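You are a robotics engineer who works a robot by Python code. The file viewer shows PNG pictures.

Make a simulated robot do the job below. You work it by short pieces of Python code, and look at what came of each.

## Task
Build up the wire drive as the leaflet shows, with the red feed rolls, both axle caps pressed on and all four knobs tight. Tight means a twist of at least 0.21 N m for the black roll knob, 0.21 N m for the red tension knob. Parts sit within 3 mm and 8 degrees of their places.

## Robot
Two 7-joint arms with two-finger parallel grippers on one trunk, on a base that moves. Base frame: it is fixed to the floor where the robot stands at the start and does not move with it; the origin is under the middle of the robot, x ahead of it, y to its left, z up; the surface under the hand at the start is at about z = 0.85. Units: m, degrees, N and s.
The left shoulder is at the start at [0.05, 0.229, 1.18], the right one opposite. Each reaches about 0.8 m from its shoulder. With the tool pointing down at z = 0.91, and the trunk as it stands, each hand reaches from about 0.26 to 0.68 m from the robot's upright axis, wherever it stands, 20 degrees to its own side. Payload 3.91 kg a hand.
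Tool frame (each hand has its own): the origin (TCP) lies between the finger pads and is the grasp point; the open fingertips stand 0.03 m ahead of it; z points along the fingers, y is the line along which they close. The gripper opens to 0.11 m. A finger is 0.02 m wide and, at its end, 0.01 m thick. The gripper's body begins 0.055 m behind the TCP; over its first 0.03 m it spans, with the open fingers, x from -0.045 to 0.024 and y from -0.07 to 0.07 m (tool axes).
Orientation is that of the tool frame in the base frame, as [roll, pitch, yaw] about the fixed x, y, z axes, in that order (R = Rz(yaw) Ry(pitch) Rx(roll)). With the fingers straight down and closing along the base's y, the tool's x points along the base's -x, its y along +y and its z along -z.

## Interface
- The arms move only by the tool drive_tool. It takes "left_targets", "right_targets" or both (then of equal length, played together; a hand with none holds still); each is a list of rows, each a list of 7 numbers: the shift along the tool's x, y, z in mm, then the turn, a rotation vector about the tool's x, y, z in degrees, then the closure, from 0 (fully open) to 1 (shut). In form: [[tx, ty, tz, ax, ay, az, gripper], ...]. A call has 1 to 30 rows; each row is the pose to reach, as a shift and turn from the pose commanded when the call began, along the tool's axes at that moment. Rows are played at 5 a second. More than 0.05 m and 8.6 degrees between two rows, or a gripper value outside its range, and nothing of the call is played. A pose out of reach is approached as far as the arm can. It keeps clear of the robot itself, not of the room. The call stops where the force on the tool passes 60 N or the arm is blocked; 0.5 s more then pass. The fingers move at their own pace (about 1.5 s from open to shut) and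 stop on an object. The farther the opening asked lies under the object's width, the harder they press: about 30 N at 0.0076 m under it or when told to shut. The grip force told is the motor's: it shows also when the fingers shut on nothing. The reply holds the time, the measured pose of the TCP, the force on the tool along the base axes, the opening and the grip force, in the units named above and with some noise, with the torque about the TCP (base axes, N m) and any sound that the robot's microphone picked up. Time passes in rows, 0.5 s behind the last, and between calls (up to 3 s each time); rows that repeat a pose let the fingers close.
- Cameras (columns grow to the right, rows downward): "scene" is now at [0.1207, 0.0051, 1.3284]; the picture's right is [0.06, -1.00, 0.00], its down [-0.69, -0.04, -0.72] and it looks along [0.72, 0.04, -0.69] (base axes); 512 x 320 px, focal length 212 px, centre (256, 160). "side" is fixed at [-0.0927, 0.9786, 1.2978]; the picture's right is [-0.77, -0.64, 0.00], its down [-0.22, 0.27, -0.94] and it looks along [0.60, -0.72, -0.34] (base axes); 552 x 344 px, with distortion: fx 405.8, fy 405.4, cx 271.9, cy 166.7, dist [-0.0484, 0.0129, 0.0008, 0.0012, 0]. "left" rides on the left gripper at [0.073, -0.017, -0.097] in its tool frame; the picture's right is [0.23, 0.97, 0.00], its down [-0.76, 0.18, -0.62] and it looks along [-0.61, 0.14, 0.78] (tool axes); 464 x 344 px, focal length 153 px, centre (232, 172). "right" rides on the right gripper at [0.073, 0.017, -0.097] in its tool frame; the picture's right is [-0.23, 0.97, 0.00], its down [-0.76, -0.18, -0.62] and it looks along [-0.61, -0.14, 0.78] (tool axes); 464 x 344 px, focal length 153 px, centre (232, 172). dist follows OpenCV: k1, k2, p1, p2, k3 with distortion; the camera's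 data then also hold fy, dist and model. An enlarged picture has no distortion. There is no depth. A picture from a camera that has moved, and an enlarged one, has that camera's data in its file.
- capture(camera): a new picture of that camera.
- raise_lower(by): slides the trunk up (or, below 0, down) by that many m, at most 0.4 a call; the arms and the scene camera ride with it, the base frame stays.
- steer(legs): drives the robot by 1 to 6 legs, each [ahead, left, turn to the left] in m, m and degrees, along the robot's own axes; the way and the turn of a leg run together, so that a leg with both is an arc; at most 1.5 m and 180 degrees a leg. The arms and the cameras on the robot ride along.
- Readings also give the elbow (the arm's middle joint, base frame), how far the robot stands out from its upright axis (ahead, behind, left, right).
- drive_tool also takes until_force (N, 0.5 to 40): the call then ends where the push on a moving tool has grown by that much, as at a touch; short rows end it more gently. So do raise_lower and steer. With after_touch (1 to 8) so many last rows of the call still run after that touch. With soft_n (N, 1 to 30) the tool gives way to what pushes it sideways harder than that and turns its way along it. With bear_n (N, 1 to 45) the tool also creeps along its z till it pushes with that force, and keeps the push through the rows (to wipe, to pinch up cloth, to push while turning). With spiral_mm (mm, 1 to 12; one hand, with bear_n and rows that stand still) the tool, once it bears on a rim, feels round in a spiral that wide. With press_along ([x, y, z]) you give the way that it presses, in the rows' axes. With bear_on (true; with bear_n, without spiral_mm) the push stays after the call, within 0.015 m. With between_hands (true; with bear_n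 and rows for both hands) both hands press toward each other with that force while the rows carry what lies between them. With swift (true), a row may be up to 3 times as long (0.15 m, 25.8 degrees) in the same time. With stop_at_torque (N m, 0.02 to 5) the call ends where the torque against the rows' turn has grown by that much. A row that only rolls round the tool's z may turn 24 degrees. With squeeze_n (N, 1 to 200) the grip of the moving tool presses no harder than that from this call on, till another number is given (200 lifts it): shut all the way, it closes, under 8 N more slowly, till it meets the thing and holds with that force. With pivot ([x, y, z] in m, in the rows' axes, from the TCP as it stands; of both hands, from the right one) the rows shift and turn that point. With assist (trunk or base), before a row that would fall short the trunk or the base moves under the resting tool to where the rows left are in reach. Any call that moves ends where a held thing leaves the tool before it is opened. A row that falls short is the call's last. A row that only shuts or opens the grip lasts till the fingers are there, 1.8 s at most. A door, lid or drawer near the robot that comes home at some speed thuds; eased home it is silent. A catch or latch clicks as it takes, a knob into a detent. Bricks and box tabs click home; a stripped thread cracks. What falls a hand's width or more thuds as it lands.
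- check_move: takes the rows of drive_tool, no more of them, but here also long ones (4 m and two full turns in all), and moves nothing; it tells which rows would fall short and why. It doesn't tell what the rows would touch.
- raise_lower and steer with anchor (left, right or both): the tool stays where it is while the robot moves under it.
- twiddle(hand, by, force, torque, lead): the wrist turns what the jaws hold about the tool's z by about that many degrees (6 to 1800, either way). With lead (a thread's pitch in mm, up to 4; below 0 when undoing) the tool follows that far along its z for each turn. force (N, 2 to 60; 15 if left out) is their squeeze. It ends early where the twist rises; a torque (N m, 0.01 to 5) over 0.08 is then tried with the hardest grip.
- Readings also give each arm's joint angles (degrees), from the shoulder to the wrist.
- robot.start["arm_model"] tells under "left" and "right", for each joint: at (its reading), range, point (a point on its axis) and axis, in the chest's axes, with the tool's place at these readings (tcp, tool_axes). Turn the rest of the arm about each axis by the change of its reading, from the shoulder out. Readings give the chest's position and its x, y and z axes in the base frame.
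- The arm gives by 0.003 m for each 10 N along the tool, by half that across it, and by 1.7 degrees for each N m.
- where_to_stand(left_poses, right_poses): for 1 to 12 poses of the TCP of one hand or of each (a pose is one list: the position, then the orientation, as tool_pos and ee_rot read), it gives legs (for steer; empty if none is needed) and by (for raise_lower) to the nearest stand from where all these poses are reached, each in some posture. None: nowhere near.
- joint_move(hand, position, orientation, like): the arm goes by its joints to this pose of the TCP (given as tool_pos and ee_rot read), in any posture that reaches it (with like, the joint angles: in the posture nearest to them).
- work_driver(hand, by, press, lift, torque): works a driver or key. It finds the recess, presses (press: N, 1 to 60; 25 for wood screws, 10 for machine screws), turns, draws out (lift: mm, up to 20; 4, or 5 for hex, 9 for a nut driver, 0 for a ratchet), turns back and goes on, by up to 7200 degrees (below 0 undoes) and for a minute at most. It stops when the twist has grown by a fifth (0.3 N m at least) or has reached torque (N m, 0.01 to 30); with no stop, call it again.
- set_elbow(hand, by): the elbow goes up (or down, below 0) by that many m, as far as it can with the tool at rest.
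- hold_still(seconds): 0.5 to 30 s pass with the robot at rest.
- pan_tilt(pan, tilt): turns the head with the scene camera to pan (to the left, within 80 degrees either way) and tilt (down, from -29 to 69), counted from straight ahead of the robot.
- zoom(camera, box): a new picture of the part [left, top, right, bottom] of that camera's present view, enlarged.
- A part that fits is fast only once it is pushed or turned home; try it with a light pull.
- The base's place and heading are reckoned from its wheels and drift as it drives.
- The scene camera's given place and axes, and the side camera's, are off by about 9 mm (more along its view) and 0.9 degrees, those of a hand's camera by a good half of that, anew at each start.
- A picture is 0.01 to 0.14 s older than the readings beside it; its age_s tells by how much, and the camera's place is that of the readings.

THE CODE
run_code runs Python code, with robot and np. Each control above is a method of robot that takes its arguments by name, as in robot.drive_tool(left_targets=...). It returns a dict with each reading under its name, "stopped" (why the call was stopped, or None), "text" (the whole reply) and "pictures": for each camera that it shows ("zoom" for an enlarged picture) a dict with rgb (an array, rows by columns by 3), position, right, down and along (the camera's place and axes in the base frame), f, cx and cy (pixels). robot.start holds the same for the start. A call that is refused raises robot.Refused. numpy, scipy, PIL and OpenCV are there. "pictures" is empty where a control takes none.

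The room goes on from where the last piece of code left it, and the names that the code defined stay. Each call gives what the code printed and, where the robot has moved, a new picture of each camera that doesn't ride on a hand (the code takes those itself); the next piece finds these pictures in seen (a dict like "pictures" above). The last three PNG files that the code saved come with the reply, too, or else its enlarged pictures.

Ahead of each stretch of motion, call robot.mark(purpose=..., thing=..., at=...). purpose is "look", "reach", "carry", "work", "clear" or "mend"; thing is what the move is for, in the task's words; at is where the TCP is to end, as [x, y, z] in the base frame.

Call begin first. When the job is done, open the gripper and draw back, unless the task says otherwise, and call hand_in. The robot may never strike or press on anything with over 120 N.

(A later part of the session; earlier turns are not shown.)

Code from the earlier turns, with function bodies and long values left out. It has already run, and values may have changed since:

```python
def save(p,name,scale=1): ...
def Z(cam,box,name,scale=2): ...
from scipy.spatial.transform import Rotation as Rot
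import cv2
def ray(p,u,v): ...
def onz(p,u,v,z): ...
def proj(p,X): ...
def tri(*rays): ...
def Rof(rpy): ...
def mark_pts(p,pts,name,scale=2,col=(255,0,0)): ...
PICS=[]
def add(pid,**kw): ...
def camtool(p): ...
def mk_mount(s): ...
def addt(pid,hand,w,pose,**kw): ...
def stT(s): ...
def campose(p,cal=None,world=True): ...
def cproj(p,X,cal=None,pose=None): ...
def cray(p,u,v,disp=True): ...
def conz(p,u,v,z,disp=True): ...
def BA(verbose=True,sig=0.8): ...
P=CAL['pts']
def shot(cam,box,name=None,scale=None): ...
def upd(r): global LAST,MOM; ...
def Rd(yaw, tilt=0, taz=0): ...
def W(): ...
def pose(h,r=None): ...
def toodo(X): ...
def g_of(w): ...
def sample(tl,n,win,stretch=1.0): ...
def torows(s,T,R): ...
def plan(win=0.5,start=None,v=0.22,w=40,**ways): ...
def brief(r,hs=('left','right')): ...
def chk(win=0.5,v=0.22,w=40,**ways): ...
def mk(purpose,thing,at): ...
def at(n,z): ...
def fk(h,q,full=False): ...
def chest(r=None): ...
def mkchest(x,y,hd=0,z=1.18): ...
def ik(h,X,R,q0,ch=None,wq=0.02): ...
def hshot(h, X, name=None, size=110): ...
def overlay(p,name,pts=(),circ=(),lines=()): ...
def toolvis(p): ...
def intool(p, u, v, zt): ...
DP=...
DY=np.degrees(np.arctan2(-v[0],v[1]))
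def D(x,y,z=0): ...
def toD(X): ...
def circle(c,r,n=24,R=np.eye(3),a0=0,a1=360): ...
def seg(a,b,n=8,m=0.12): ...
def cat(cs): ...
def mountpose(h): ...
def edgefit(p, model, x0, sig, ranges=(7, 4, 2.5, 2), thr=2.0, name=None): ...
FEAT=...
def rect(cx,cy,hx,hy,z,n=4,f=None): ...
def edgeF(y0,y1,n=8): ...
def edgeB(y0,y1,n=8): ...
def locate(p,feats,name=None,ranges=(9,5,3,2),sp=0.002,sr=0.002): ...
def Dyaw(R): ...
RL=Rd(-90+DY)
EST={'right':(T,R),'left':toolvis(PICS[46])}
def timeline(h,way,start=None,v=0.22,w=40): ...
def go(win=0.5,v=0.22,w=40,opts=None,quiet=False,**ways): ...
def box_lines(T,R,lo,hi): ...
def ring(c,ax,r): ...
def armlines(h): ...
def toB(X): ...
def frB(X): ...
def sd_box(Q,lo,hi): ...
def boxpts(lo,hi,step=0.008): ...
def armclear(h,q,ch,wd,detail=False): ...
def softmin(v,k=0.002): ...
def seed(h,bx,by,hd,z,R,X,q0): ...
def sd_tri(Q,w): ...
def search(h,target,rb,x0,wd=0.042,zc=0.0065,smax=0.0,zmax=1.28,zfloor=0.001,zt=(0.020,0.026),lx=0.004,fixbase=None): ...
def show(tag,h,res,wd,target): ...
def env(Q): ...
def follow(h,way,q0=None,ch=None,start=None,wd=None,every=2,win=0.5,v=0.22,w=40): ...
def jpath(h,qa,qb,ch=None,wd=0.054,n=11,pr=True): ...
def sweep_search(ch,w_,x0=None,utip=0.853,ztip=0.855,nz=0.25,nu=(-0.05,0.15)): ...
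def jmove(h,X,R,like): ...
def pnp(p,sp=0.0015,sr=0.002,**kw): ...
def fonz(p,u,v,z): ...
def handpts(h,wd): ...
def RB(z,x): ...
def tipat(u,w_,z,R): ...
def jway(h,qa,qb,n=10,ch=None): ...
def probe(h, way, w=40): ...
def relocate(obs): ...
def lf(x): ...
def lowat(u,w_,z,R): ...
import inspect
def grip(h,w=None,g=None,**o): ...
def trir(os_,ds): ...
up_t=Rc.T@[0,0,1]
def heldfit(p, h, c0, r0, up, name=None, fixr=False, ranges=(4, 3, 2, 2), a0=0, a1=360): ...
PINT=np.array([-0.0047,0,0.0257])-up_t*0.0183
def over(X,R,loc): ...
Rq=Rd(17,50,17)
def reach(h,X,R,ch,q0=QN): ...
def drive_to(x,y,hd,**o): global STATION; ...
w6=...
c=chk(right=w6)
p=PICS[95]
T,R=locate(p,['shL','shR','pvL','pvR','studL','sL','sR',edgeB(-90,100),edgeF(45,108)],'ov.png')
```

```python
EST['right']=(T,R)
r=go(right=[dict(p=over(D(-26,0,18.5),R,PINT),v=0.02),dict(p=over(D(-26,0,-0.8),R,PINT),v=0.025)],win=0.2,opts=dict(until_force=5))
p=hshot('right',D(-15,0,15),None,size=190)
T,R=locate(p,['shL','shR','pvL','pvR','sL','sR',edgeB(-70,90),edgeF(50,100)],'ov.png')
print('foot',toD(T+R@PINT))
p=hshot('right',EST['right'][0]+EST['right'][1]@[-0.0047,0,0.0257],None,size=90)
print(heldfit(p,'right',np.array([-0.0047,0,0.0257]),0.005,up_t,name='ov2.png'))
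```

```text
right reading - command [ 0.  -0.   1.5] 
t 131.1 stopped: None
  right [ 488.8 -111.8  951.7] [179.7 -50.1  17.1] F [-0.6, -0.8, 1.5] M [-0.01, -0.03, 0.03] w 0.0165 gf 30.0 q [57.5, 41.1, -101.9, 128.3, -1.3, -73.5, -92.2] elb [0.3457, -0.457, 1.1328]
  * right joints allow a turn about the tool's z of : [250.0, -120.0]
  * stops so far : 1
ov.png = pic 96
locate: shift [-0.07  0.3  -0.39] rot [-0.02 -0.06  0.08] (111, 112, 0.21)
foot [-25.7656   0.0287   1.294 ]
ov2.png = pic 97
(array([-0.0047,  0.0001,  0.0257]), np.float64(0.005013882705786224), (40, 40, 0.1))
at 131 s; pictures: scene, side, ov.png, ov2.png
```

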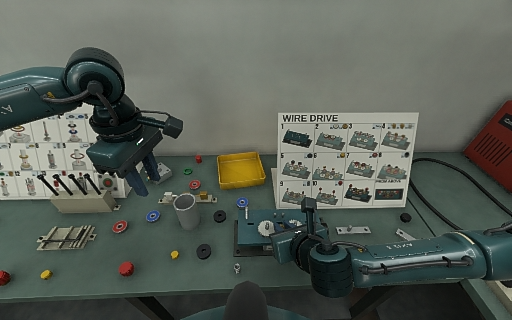

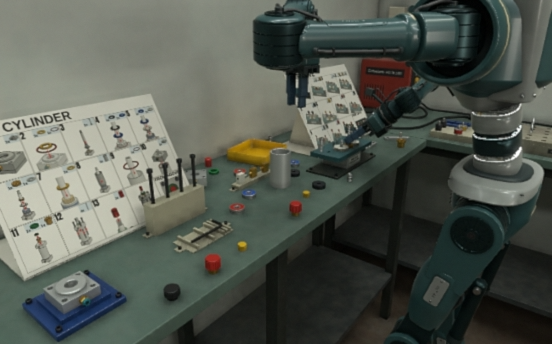

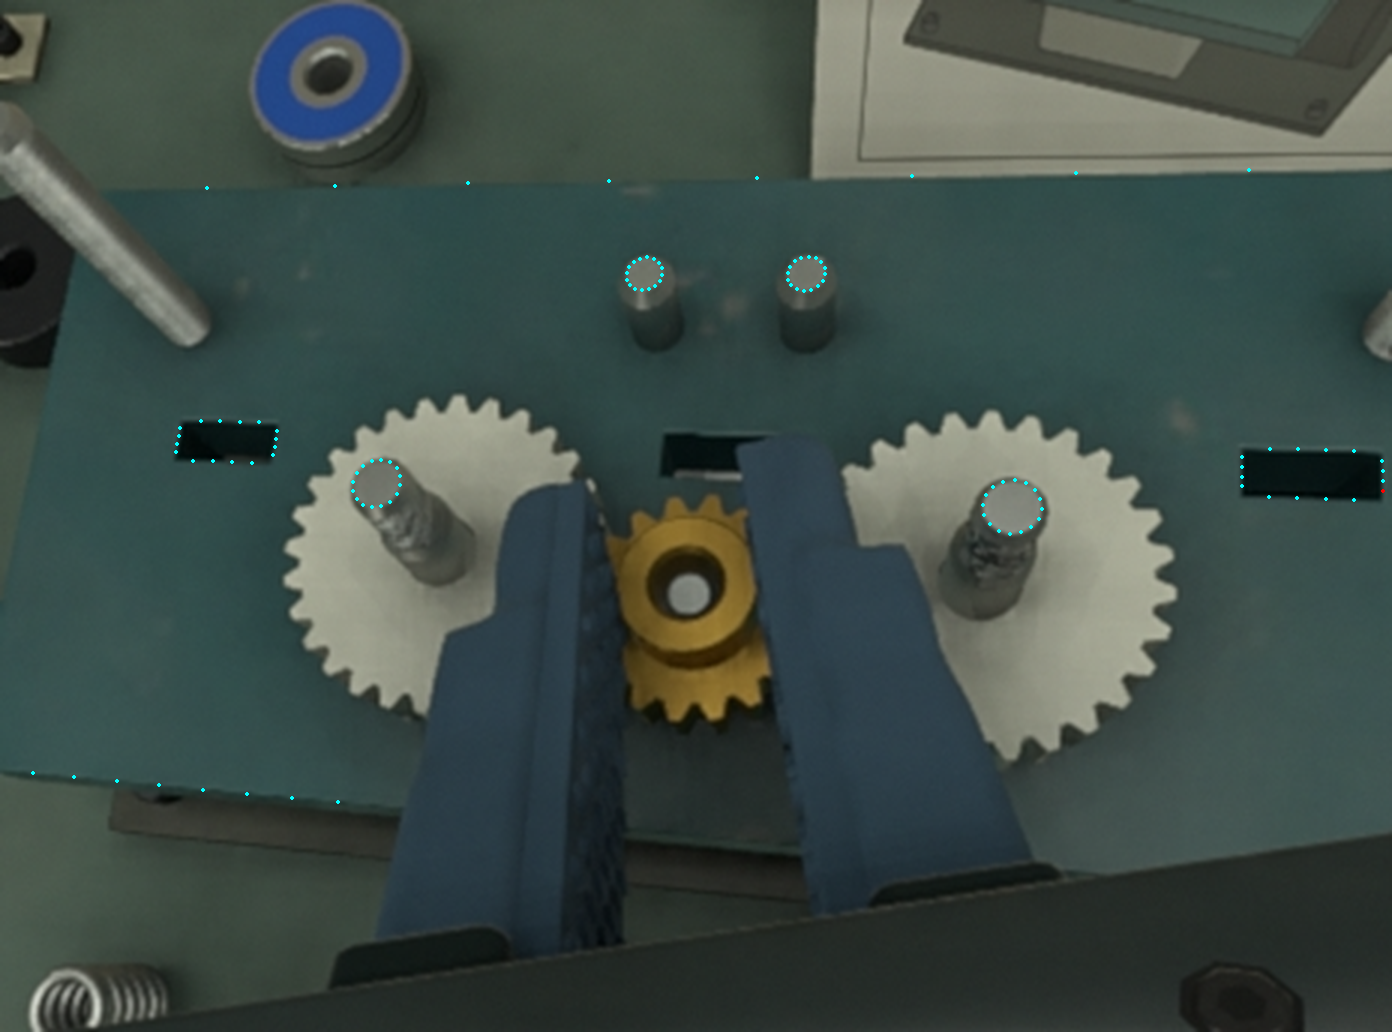

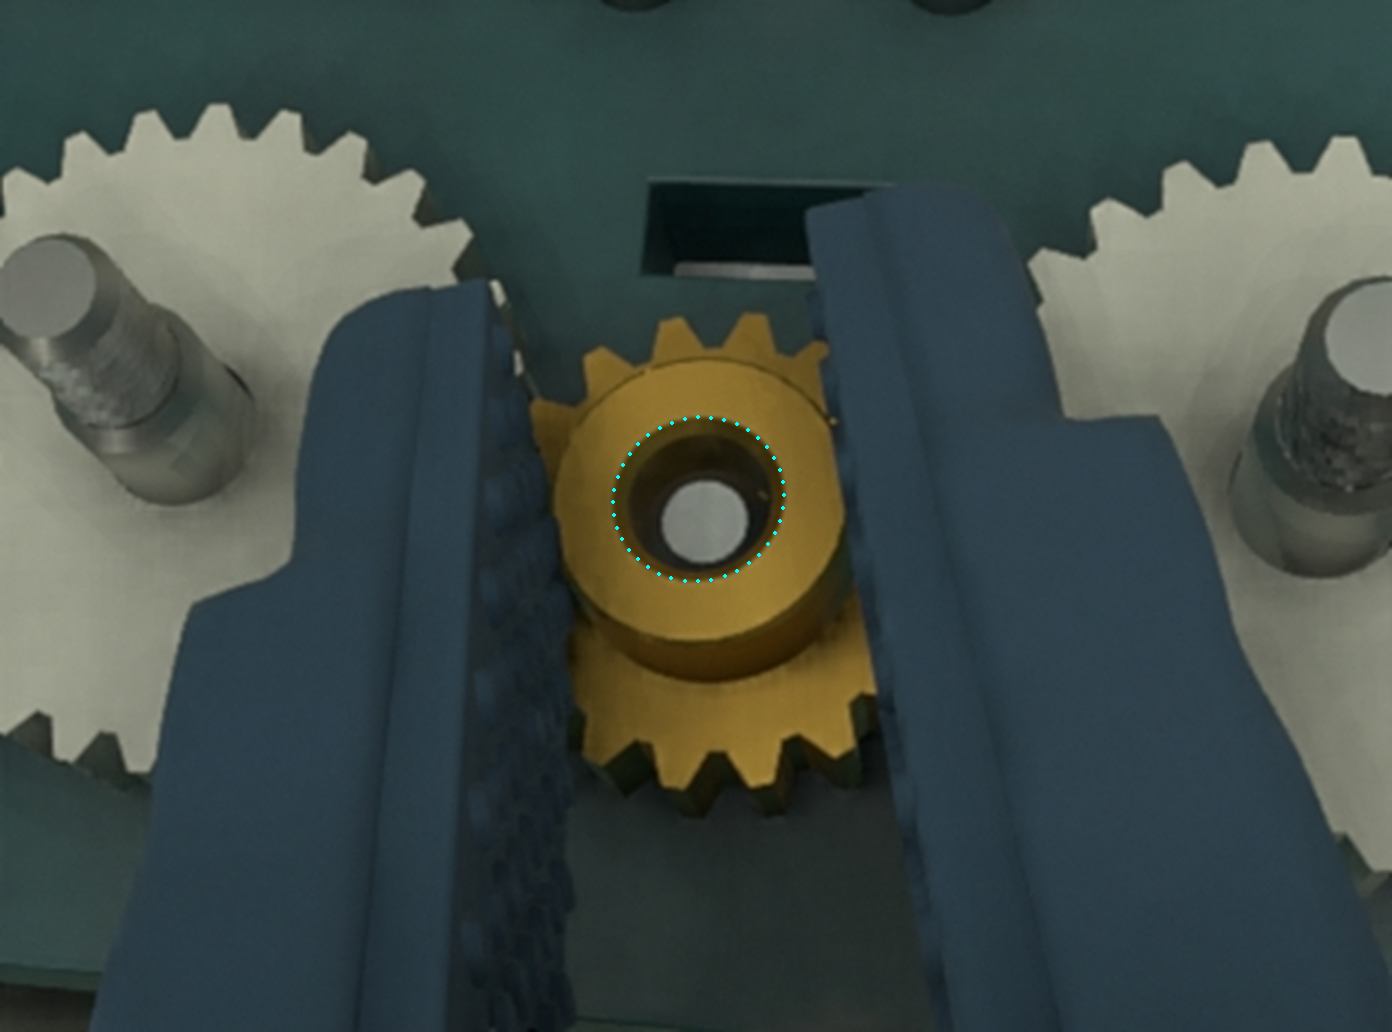

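```python
EST['right']=(T,R)
P['l1p']=conz(PICS[92],835,556,0.861);P['l1s']=conz(PICS[92],978,552,0.861);print(P['l1p'],P['l1s'],np.linalg.norm(P['l1p']-P['l1s']))
def azim(v): return float(np.degrees(np.arctan2(v[1],v[0])))
d1=(P['l1p']-P['l1s']);d1/=np.linalg.norm(d1);G1=P['l1s']+d1*0.024;G1[2]=0.8825;R1=Rd(azim(d1));print(G1,azim(d1))
lift=[dict(d=[0,0,0.02],v=0.08),dict(d=[-0.005,-0.005,0.06],v=0.18,w=0.036)]
q,st=follow('right',lift,every=3)
qb,e=ik('right',G1+[0,0,0.06],R1,np.array([62,57,-86,94,-106,72,-53.]));print(qb.round(0),e)
for s in np.linspace(0,1,11):
    qq=q*(1-s)+qb*s;d,zm=armclear('right',qq,chest(),0.036,True);k=min(d,key=d.get);T_,R_=fk('right',qq);print(round(s,1),(chest()[0]+chest()[1]@T_).round(3),(chest()[1]@R_)[:,2].round(2),k,d[k],round(zm,3))
```

```text
[ 0.5392 -0.2889  0.861 ] [ 0.5417 -0.3654  0.861 ] 0.07657180209922691
[ 0.5409 -0.3415  0.8825] 91.89256333287592
3 [ 482. -133.  991.] [ 61.  42. -99. 134.   5. -78. -95.] err 0.0 elb [ 336. -468. 1149.] restH 4.8 zmin 0.9643
6 [ 479. -136. 1032.] [ 66.  43. -95. 139.  12. -81. -96.] err 0.0 elb [ 341. -473. 1168.] restH 45.8 zmin 1.0052
[  67.   59.  -84.   99. -104.   78.  -52.] 0.0009059222666108067
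0.0 [ 0.484 -0.117  1.032] [ 0.74  0.22 -0.64] restH 45.8 1.005
0.1 [ 0.52  -0.088  1.064] [ 0.8   0.41 -0.44] restH 78.8 1.038
0.2 [ 0.54  -0.066  1.096] [ 0.78  0.57 -0.24] restH 105.3 1.064
0.3 [ 0.545 -0.051  1.117] [ 0.69  0.72 -0.11] restH 118.0 1.078
0.4 [ 0.54  -0.043  1.122] [ 0.54  0.84 -0.06] restH 120.6 1.08
0.5 [ 0.531 -0.046  1.105] [ 0.38  0.91 -0.14] restH 107.1 1.067
0.6 [ 0.525 -0.065  1.071] [ 0.24  0.92 -0.31] restH 83.9 1.043
0.7 [ 0.525 -0.105  1.026] [ 0.15  0.83 -0.54] restH 35.5 0.995
0.8 [ 0.531 -0.166  0.983] [ 0.09  0.63 -0.77] restH -9.9 0.948
0.9 [ 0.538 -0.248  0.952] [ 0.05  0.35 -0.94] restH -4.5 0.918
1.0 [ 0.541 -0.341  0.943] [ 0.  0. -1.] boardH 74.3 0.913
at 131 s; pictures: none, as the robot has not moved
```

```python
R1=Rd(azim(d1)-180)
def slerp(Ra,Rb,s): return Ra@Rot.from_rotvec(Rot.from_matrix(Ra.T@Rb).as_rotvec()*s).as_matrix()
T0,R0=EST['right']
w7=[dict(d=[0,0,0.02],v=0.08),dict(d=[0.003,-0.012,0.05],R=slerp(R0,R1,0.12),v=0.18,w=0.034),dict(p=[0.525,-0.26,1.01],R=slerp(R0,R1,0.62)),dict(p=G1+[0,0,0.035],R=R1)]
q,st=follow('right',w7,every=2)
c=chk(right=w7)
for n,X,R in [('leverR',D(20,-64,32),RL),('leverL',D(20,64,32),RL),('l2',[0.515,-0.483,0.8825],Rd(-136)),('bk2',[0.582,-0.5045,0.89],RL),('pr1',at('pr1',0.8825),RL)]:
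    print(n,ik('right',X,R,q)[0].round(0))
```

```text
2 [ 484. -132.  965.] [  58.   41. -100.  130.    1.  -75.  -93.] err 0.0 elb [ 332. -464. 1136.] restH -11.1 zmin 0.9384
4 [ 487. -144. 1012.] [ 63.  41. -93. 135.  15. -85. -88.] err 0.0 elb [ 343. -464. 1155.] restH 22.3 zmin 0.9819
6 [ 494. -178. 1019.] [ 65.  45. -89. 135.  26. -88. -79.] err 0.0 elb [ 336. -477. 1168.] restH 26.0 zmin 0.9856
8 [ 501. -217. 1016.] [ 64.  49. -83. 132.  35. -89. -73.] err 0.0 elb [ 320. -494. 1173.] restH 23.7 zmin 0.9798
10 [ 509. -256. 1012.] [ 61.  53. -76. 127.  45. -90. -68.] err 0.0 elb [ 302. -508. 1175.] restH 29.6 zmin 0.9754
12 [ 516. -292.  997.] [ 59.  56. -72. 120.  53. -89. -63.] err 0.0 elb [ 289. -517. 1175.] restH 45.1 zmin 0.9608
14 [ 521. -322.  963.] [ 56.  57. -70. 111.  59. -86. -58.] err 0.0 elb [ 280. -519. 1168.] restH 36.5 zmin 0.9287
16 [ 525. -352.  929.] [ 53.  57. -69. 101.  66. -83. -55.] err 0.0 elb [ 275. -519. 1161.] restH 68.1 zmin 0.8979
18 [ 527. -363.  918.] [ 52.  56. -68.  97.  69. -82. -54.] err 0.0 elb [ 274. -518. 1158.] boardH 62.6 zmin 0.8875
18 rows: every row is in reach
leverR [ 58.  33. -72.  96.  64. -92. -35.]
leverL [ 60.  13. -75.  85.  61. -95. -26.]
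l2 [ 44.  68. -65.  85.  75. -70. -28.]
bk2 [ 52.  57. -65.  65.  75. -75. -87.]
pr1 [ 53.  -9. -81.  70.  51. -90. -17.]
at 131 s; pictures: scene, side
```

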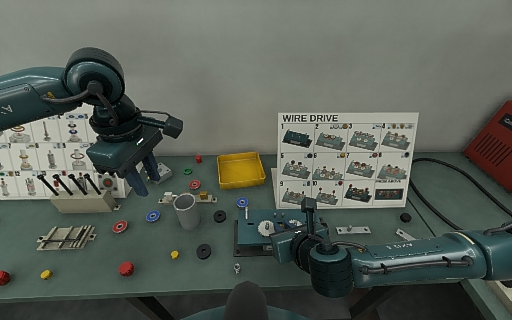

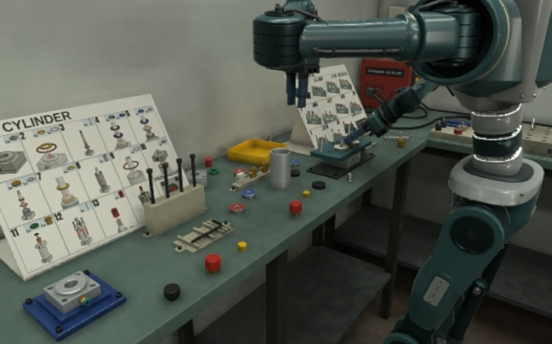

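```python
mk('clear','pinion',T0+[0,0,0.07])
grip('right',0.024)
mk('reach','lever',G1)
r=go(right=w7)
p=hshot('right',G1+[0,0.015,-0.022],'r_l1.png',size=150)
p2=shot('scene',[240,195,330,251],'s_drive.png')
```

```text
right width 0.0233 force 0.1 F [0.2, -0.8, -0.7] t 131.7 None
right reading - command [-2.1 -1.6 -2. ] 
t 135.8 stopped: None
  right [ 538.9 -343.1  915.5] [179.7  -0.1 -88.1] F [0.4, -0.6, -0.5] M [-0.04, 0.02, 0.02] w 0.0335 gf 0.0 q [51.7, 56.3, -68.3, 96.2, 68.8, -81.6, -54.8] elb [0.2905, -0.5147, 1.157]
  * right joints allow a turn about the tool's z of : [260.0, -120.0]
  * stops so far : 1
r_l1.png = pic 98 right f 473.5
s_drive.png = pic 99 scene f 1205.1
at 136 s; pictures: scene, side, r_l1.png, s_drive.png
```

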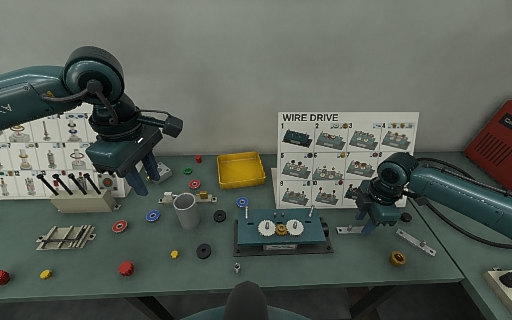

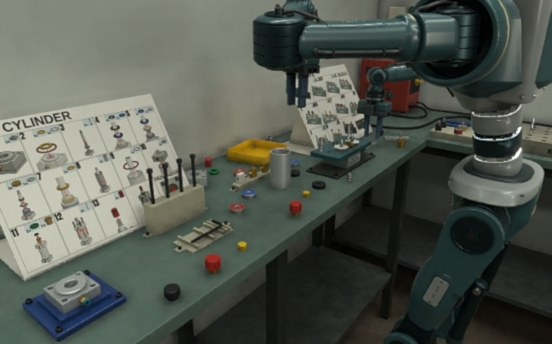

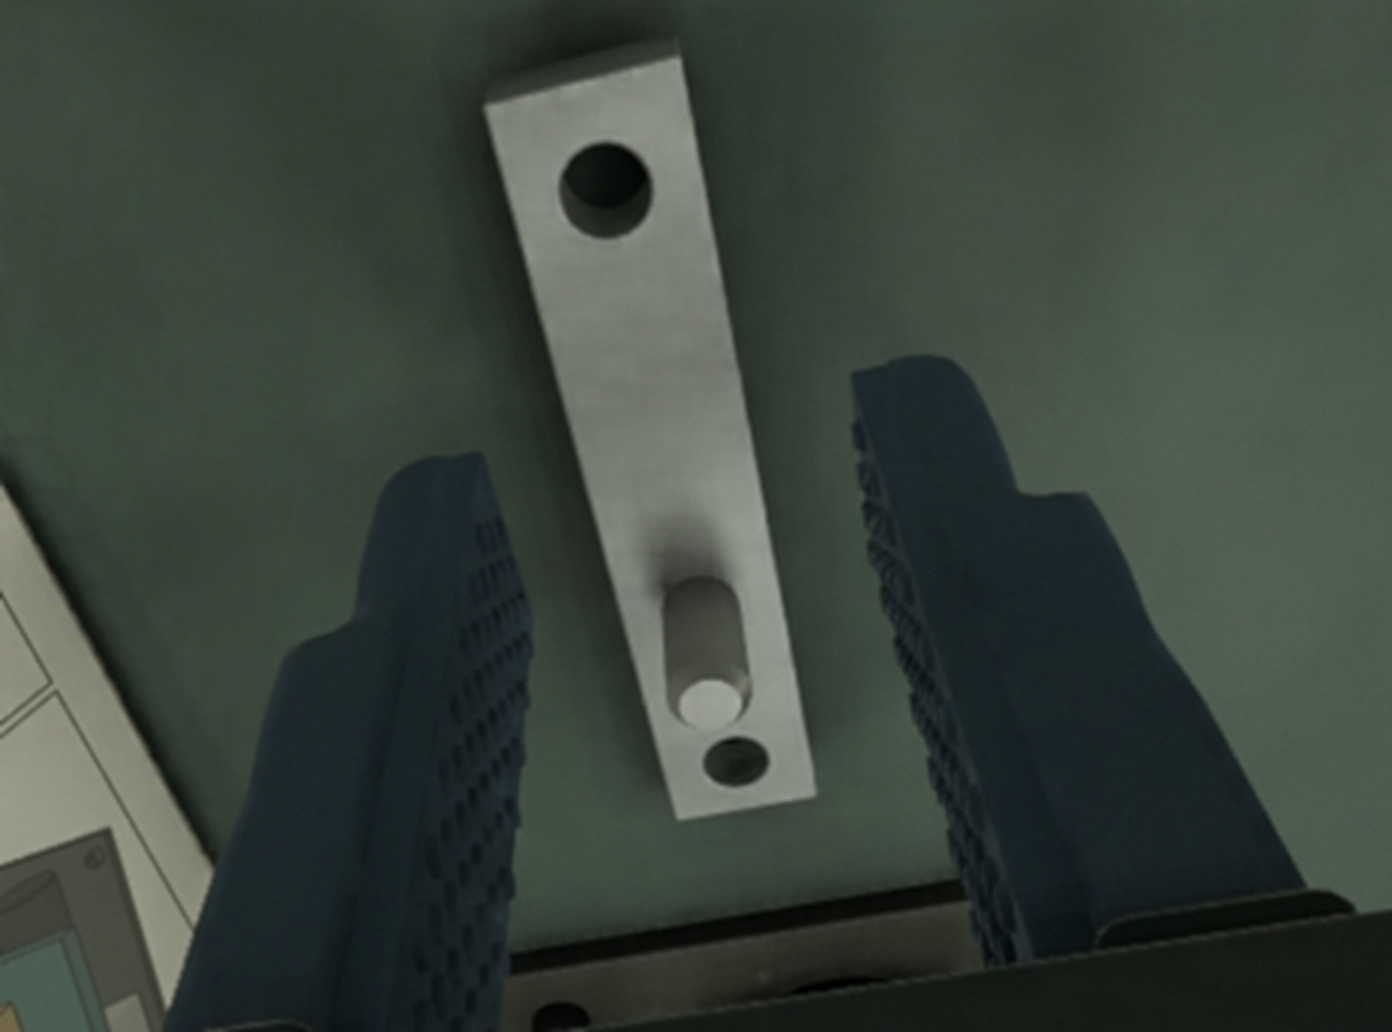

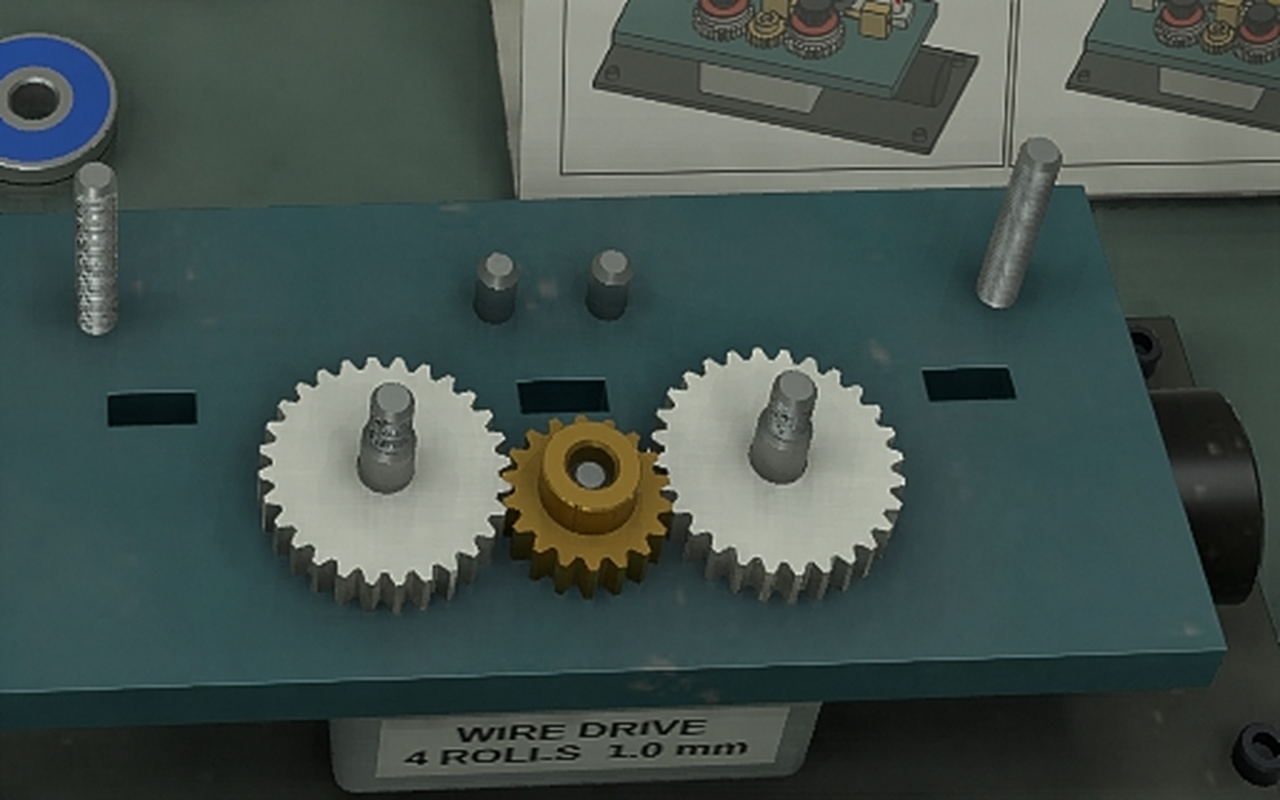

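```python
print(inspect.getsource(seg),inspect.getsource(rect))
p=PICS[98]
for n,uv in dict(s=(606,190),p=(736,761),c1=(484,105),c2=(682,56),c3=(816,794),c4=(678,820)).items(): print(n,(conz(p,*uv,0.861)*1000).round(1))
print('axle',(conz(p,710,703,0.879)*1000).round(1))
def levmodel(o,Q,rs=0.00445,rp=0.00425,e0=-0.0115,e1=0.0865,hw=0.01,L=0.077,parts='all'):
    # lever top face: origin at the stud hole, x toward the pivot hole
    X=lambda a,b,c=0:o+Q@np.array([a,b,c])
    cs=[circle(X(0,0),rs,24,Q),seg(X(e0+.002,hw),X(e1-.002,hw),16),seg(X(e0+.002,-hw),X(e1-.002,-hw),16),seg(X(e0,-hw+.002),X(e0,hw-.002),5),seg(X(e1,-hw+.002),X(e1,hw-.002),5),circle(X(L,0),rp,16,Q)]
    return cat(cs)
s0=conz(p,606,190,0.861);a0=np.radians(azim(conz(p,736,761,0.861)-s0))
x,inf=edgefit(p,lambda x:(*levmodel(np.array([x[0],x[1],x[3]]),Rof([0,0,np.degrees(x[2])]),*x[4:9]),campose(p)),[s0[0],s0[1],a0,0.861,0.0045,0.0043,-0.0115,0.0865,0.01],[.002,.002,.02,.002,.001,.001,.002,.002,.0005],ranges=(5,3,2,2),name='ov.png')
print(x*1000,np.degrees(x[2]),inf)
```

```text
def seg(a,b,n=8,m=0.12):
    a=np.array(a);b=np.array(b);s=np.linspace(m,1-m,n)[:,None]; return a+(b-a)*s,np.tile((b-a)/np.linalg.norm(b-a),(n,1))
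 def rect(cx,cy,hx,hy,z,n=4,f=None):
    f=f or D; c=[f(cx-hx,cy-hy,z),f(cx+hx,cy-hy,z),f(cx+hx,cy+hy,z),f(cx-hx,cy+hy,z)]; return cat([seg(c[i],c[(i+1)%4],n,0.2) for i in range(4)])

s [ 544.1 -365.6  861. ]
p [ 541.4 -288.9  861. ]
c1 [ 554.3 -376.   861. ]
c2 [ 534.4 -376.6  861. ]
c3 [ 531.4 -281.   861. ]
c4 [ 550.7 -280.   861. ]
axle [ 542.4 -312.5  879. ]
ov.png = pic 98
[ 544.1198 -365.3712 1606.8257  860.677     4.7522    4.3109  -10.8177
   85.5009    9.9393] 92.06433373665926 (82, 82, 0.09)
at 136 s; pictures: ov.png
```

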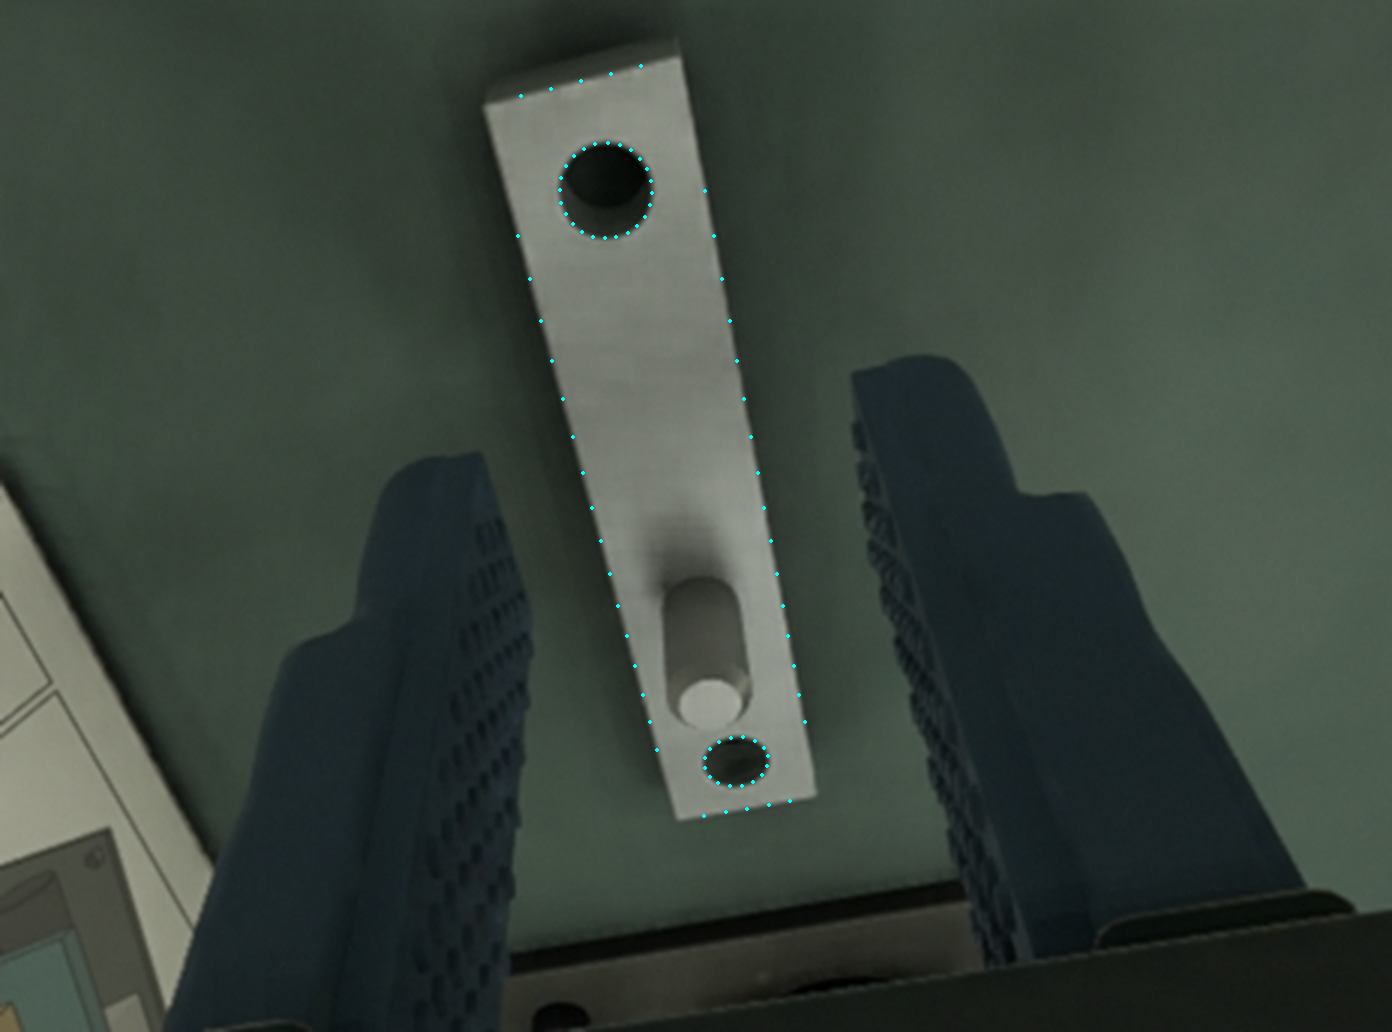

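```python
LV=dict(rs=0.00475,rp=0.0043,e0=-0.0108,e1=0.0855,hw=0.00995)
EST['right']=toolvis(p); a=np.degrees(x[2]); G1=np.array([x[0],x[1],0.8825])+Rof([0,0,a])@[0.024,0,0]; R1=Rd(a-180)
r=go(right=[dict(p=G1+[0,0,0.012],R=R1,w=0.030,v=0.08),dict(p=G1,v=0.05)],win=0.4)
grip('right',g=1)
p=hshot('right',G1+[0,0.01,-0.022],None,size=190)
def levheld(p,h,o0,yaw0,name=None):
    x,inf=edgefit(p,lambda x:(*levmodel(x[:3],cv2.Rodrigues(np.array(x[3:]))[0]@Rof([180,0,yaw0]),**LV),mountpose(h)),[*o0,0,0,0],[.002,.001,.0015,.004,.008,.01],ranges=(6,4,2,2),name=name)
    print('stud hole',(x[:3]*1000).round(2),'rot',np.degrees(x[3:]).round(2),inf); return x[:3],cv2.Rodrigues(np.array(x[3:]))[0]@Rof([180,0,yaw0])
Lo,LQ=levheld(p,'right',[0.024,0,0.0215],180,'ov.png')
```

```text
right reading - command [-0.7  0.  -3.7] 
t 137.0 stopped: None
  right [ 542.6 -341.4  878.8] [-180.     0.   -87.5] F [-0.2, -0.8, -0.3] M [0.0, 0.03, 0.03] w 0.0294 gf 0.0 q [49.0, 53.9, -69.5, 92.1, 66.1, -77.4, -56.3] elb [0.293, -0.5028, 1.1401]
  * right joints allow a turn about the tool's z of : [290.0, -120.0]
  * stops so far : 1
right width 0.0193 force 29.9 F [0.3, -0.5, 0.8] t 137.5 None
ov.png = pic 100
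stud hole [23.75  0.18 20.72] rot [-0.   -0.19  0.18] (79, 82, 0.18)
at 138 s; pictures: scene, side, ov.png
```

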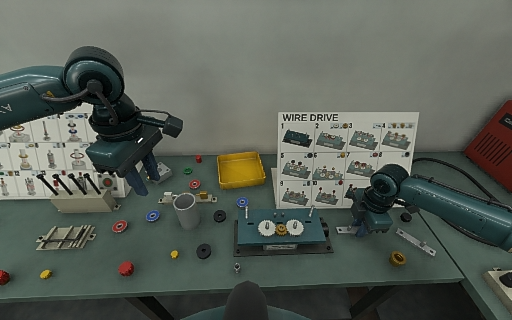

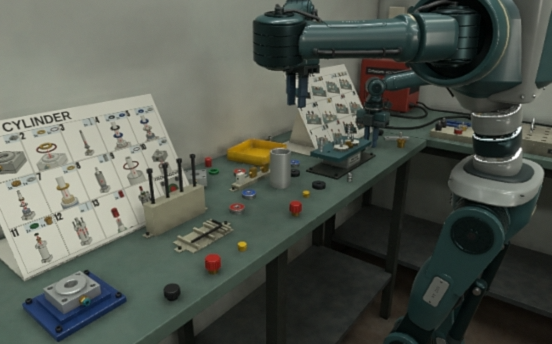

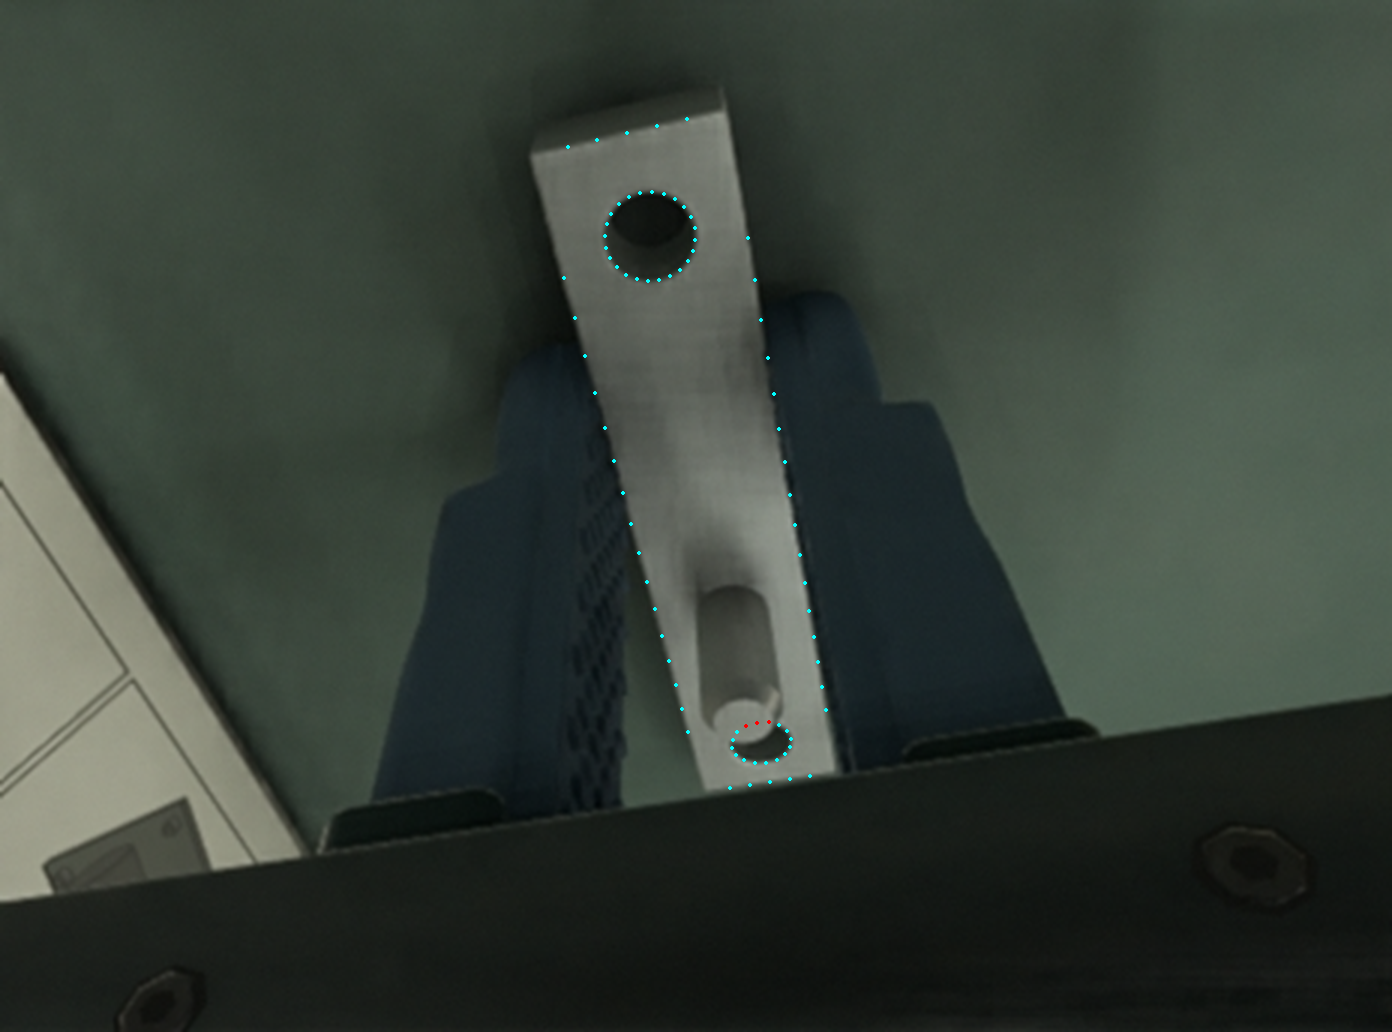

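```python
def levpose(side,zb):
    Rt=Rof([0,0,DY-90*side])@LQ.T; return D(20,88*side,zb+10)-Rt@Lo,Rt
Tt,Rt=levpose(-1,51)
w8=[dict(d=[0,0,0.03],v=0.12),dict(p=[Tt[0]+0.002,-0.315,Tt[2]-0.02],R=Rt),dict(p=Tt+[0,-0.05,0.012]),dict(p=Tt+[0,-0.005,0.006],v=0.15),dict(p=Tt,v=0.05)]
q,st=follow('right',w8,every=2)
mk('carry','lever',levpose(-1,0)[0])
r=go(right=w8)
p=hshot('right',D(10,-60,30),None,size=230)
Lo2,LQ2=levheld(p,'right',Lo,180)
overlay(p,'ov.png',pts=[P[k] for k in DP])
```

```text
2 [ 530. -362.  902.] [ 50.  55. -68.  94.  67. -80. -55.] err 0.0 elb [ 276. -512. 1150.] restH 56.9 zmin 0.872
4 [ 540. -332.  967.] [ 56.  53. -65.  99.  70. -90. -51.] err 0.0 elb [ 296. -506. 1163.] restH 51.8 zmin 0.9366
6 [ 544. -257. 1000.] [ 61.  43. -67. 101.  70. -97. -40.] err 0.0 elb [ 337. -472. 1162.] restH 26.7 zmin 0.9696
8 [ 546. -200.  999.] [ 64.  35. -70. 100.  70. -97. -34.] err 0.0 elb [ 366. -438. 1158.] restH 9.1 zmin 0.9687
10 [ 546. -191.  994.] [ 65.  34. -72.  99.  70. -96. -33.] err 0.0 elb [ 370. -433. 1160.] restH 4.6 zmin 0.9642
right reading - command [-0.8  1.3 -1.9] 
t 139.7 stopped: None
  right [ 552.6 -168.1  992.3] [-179.9   -0.2  -87.4] F [-0.3, 0.3, 0.3] M [-0.02, 0.02, -0.01] w 0.0191 gf 29.4 q [62.2, 33.3, -69.3, 99.1, 67.7, -97.7, -33.0] elb [0.3819, -0.4235, 1.1488]
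  * right joints allow a turn about the tool's z of : [210.0, -140.0]
  * stops so far : 1
stud hole [23.74  0.18 20.71] rot [-0.   -0.21  0.13] (80, 82, 0.25)
ov.png = pic 101 right
at 140 s; pictures: scene, side, ov.png
```

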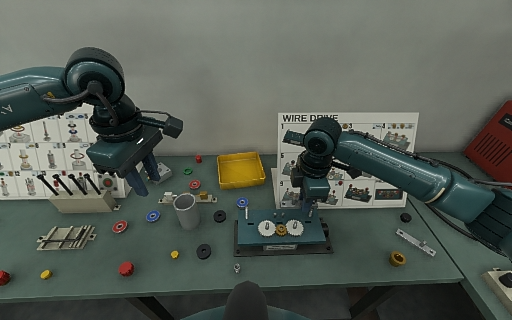

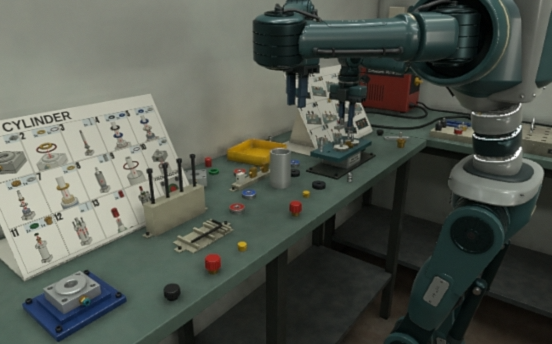

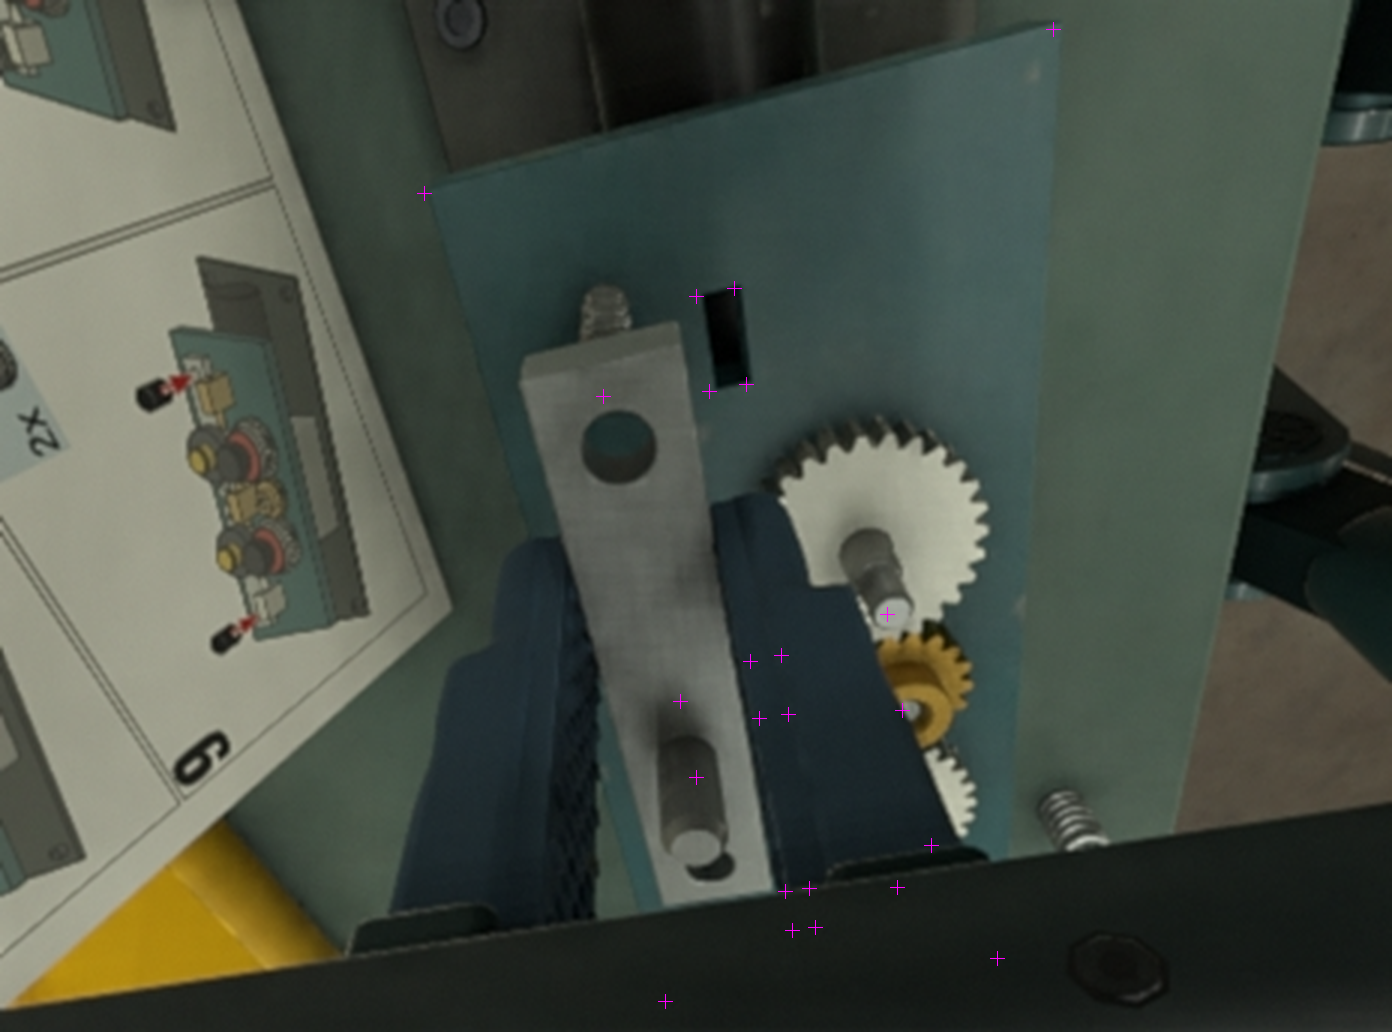

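```python
for k in DP: print(k,toD(P[k]).round(1),end='; ')
print()
def edgeS(side,x0,x1): return seg(D(x0,112*side,0),D(x1,112*side,0),10,0.02)
p=PICS[101]
T,R=locate(p,['shR','sR',edgeF(-108,25),edgeB(-108,-70),edgeS(-1,-52,42),circle(D(20,-88,0),.004,8,Rof([0,0,DY]),-150,-30)],'ov.png',ranges=(6,4,3,2))
def levrep(T,R):
    o=T+R@Lo;Q=R@LQ; print('stud hole',toD(o+Q@[0,0,-.01]).round(2),'pivot hole',toD(o+Q@[.077,0,-.01]).round(2))
levrep(T,R)
```

```text
pFL [-54.7 111.6  -0.1]; pFR [ -54.8 -111.6   -0.1]; pBL [ 44.6 111.5  -0.1]; pBR [  44.7 -111.8   -0. ]; studL [19.7 88.  45.9]; studR [ 19.7 -87.6  45.9]; shL [-19.9  36.   33.3]; shR [-20.  -35.8  33.4]; pin [-26.    0.   15.9]; pvL [20.  11.  13.9]; pvR [ 20.  -10.9  13.9]; boltFL [-49.1 112.9 -49.5]; boltFR [ -48.9 -132.7  -49.5]; sLFL [-3.5 86.2  0. ]; sLFR [-3.2 69.5 -0. ]; sLBL [ 3.  86.1 -0. ]; sLBR [ 3.3 69.6 -0. ]; sMFL [-3.4  8.5 -0. ]; sMFR [-3.4 -8.4  0. ]; sMBL [ 3.4  8.3 -0. ]; sMBR [ 3.4 -8.4 -0. ]; sRFL [ -3.2 -69.6  -0. ]; sRFR [ -3.3 -86.5  -0. ]; sRBL [  3.5 -69.9  -0. ]; sRBR [  3.4 -86.5  -0. ]; 
ov.png = pic 101
locate: shift [ 0.87  0.32 -0.51] rot [ 0.   -0.   -0.02] (62, 66, 0.35)
stud hole [ 18.95 -85.21  50.2 ] pivot hole [18.74 -8.21 50.43]
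at 140 s; pictures: ov.png
```

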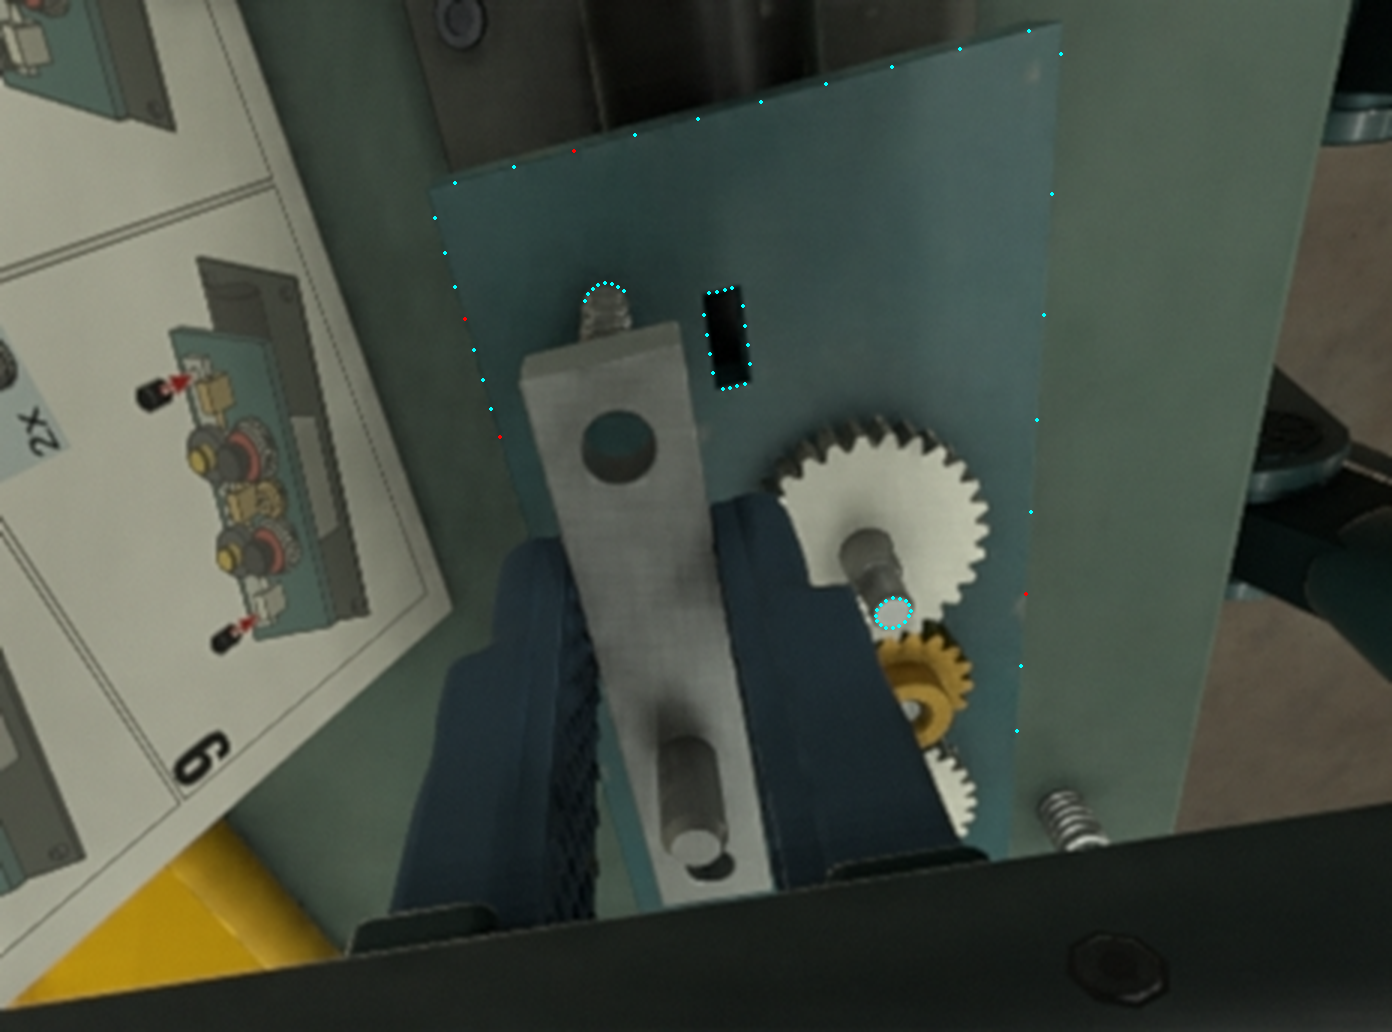

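```python
EST['right']=(T,R)
r=go(right=[dict(p=levpose(-1,48.5)[0],R=Rt,v=0.015),dict(t=0.15),dict(p=levpose(-1,-1)[0],v=0.025)],win=0.2,opts=dict(until_force=6))
p=hshot('right',D(10,-65,10),None,size=260)
Lo2,LQ2=levheld(p,'right',Lo,180)
T,R=locate(p,['shR','sR',edgeF(-108,0),edgeB(-108,-85),edgeS(-1,-52,42),'studR'],'ov.png',ranges=(6,4,3,2)); levrep(T,R)
```

```text
right reading - command [ 0.1 -1.1  0.3] (took the reading)
t 143.1 stopped: stopped in row 13 (right hand): the force on the tool changed by as much as was asked; the commanded pose now lies on the row's line, as far along as the tool got
  right [ 553.5 -170.5  942.5] [180.   -0.1 -87.2] F [-1.4, 2.9, -0.7] M [0.09, 0.04, 0.04] w 0.0191 gf 30.4 q [57.9, 32.9, -71.6, 95.2, 63.6, -92.1, -35.8] elb [0.3722, -0.4219, 1.1303]
  * right joints allow a turn about the tool's z of : [230.0, -140.0]
  * stops so far : 1
  * stopped in row 13 (right hand) : the force on the tool changed by as much as was asked; the commanded pose now lies on the row's line, as far along as the tool got
stud hole [24.05  0.22 20.23] rot [ 0.   -0.21  0.13] (76, 82, 0.24)
ov.png = pic 102
locate: shift [1.23 0.74 0.63] rot [-0.   -0.    0.05] (67, 74, 0.23)
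stud hole [ 20.9  -88.42  -0.04] pivot hole [ 20.43 -11.42   0.25]
at 143 s; pictures: scene, side, ov.png
```

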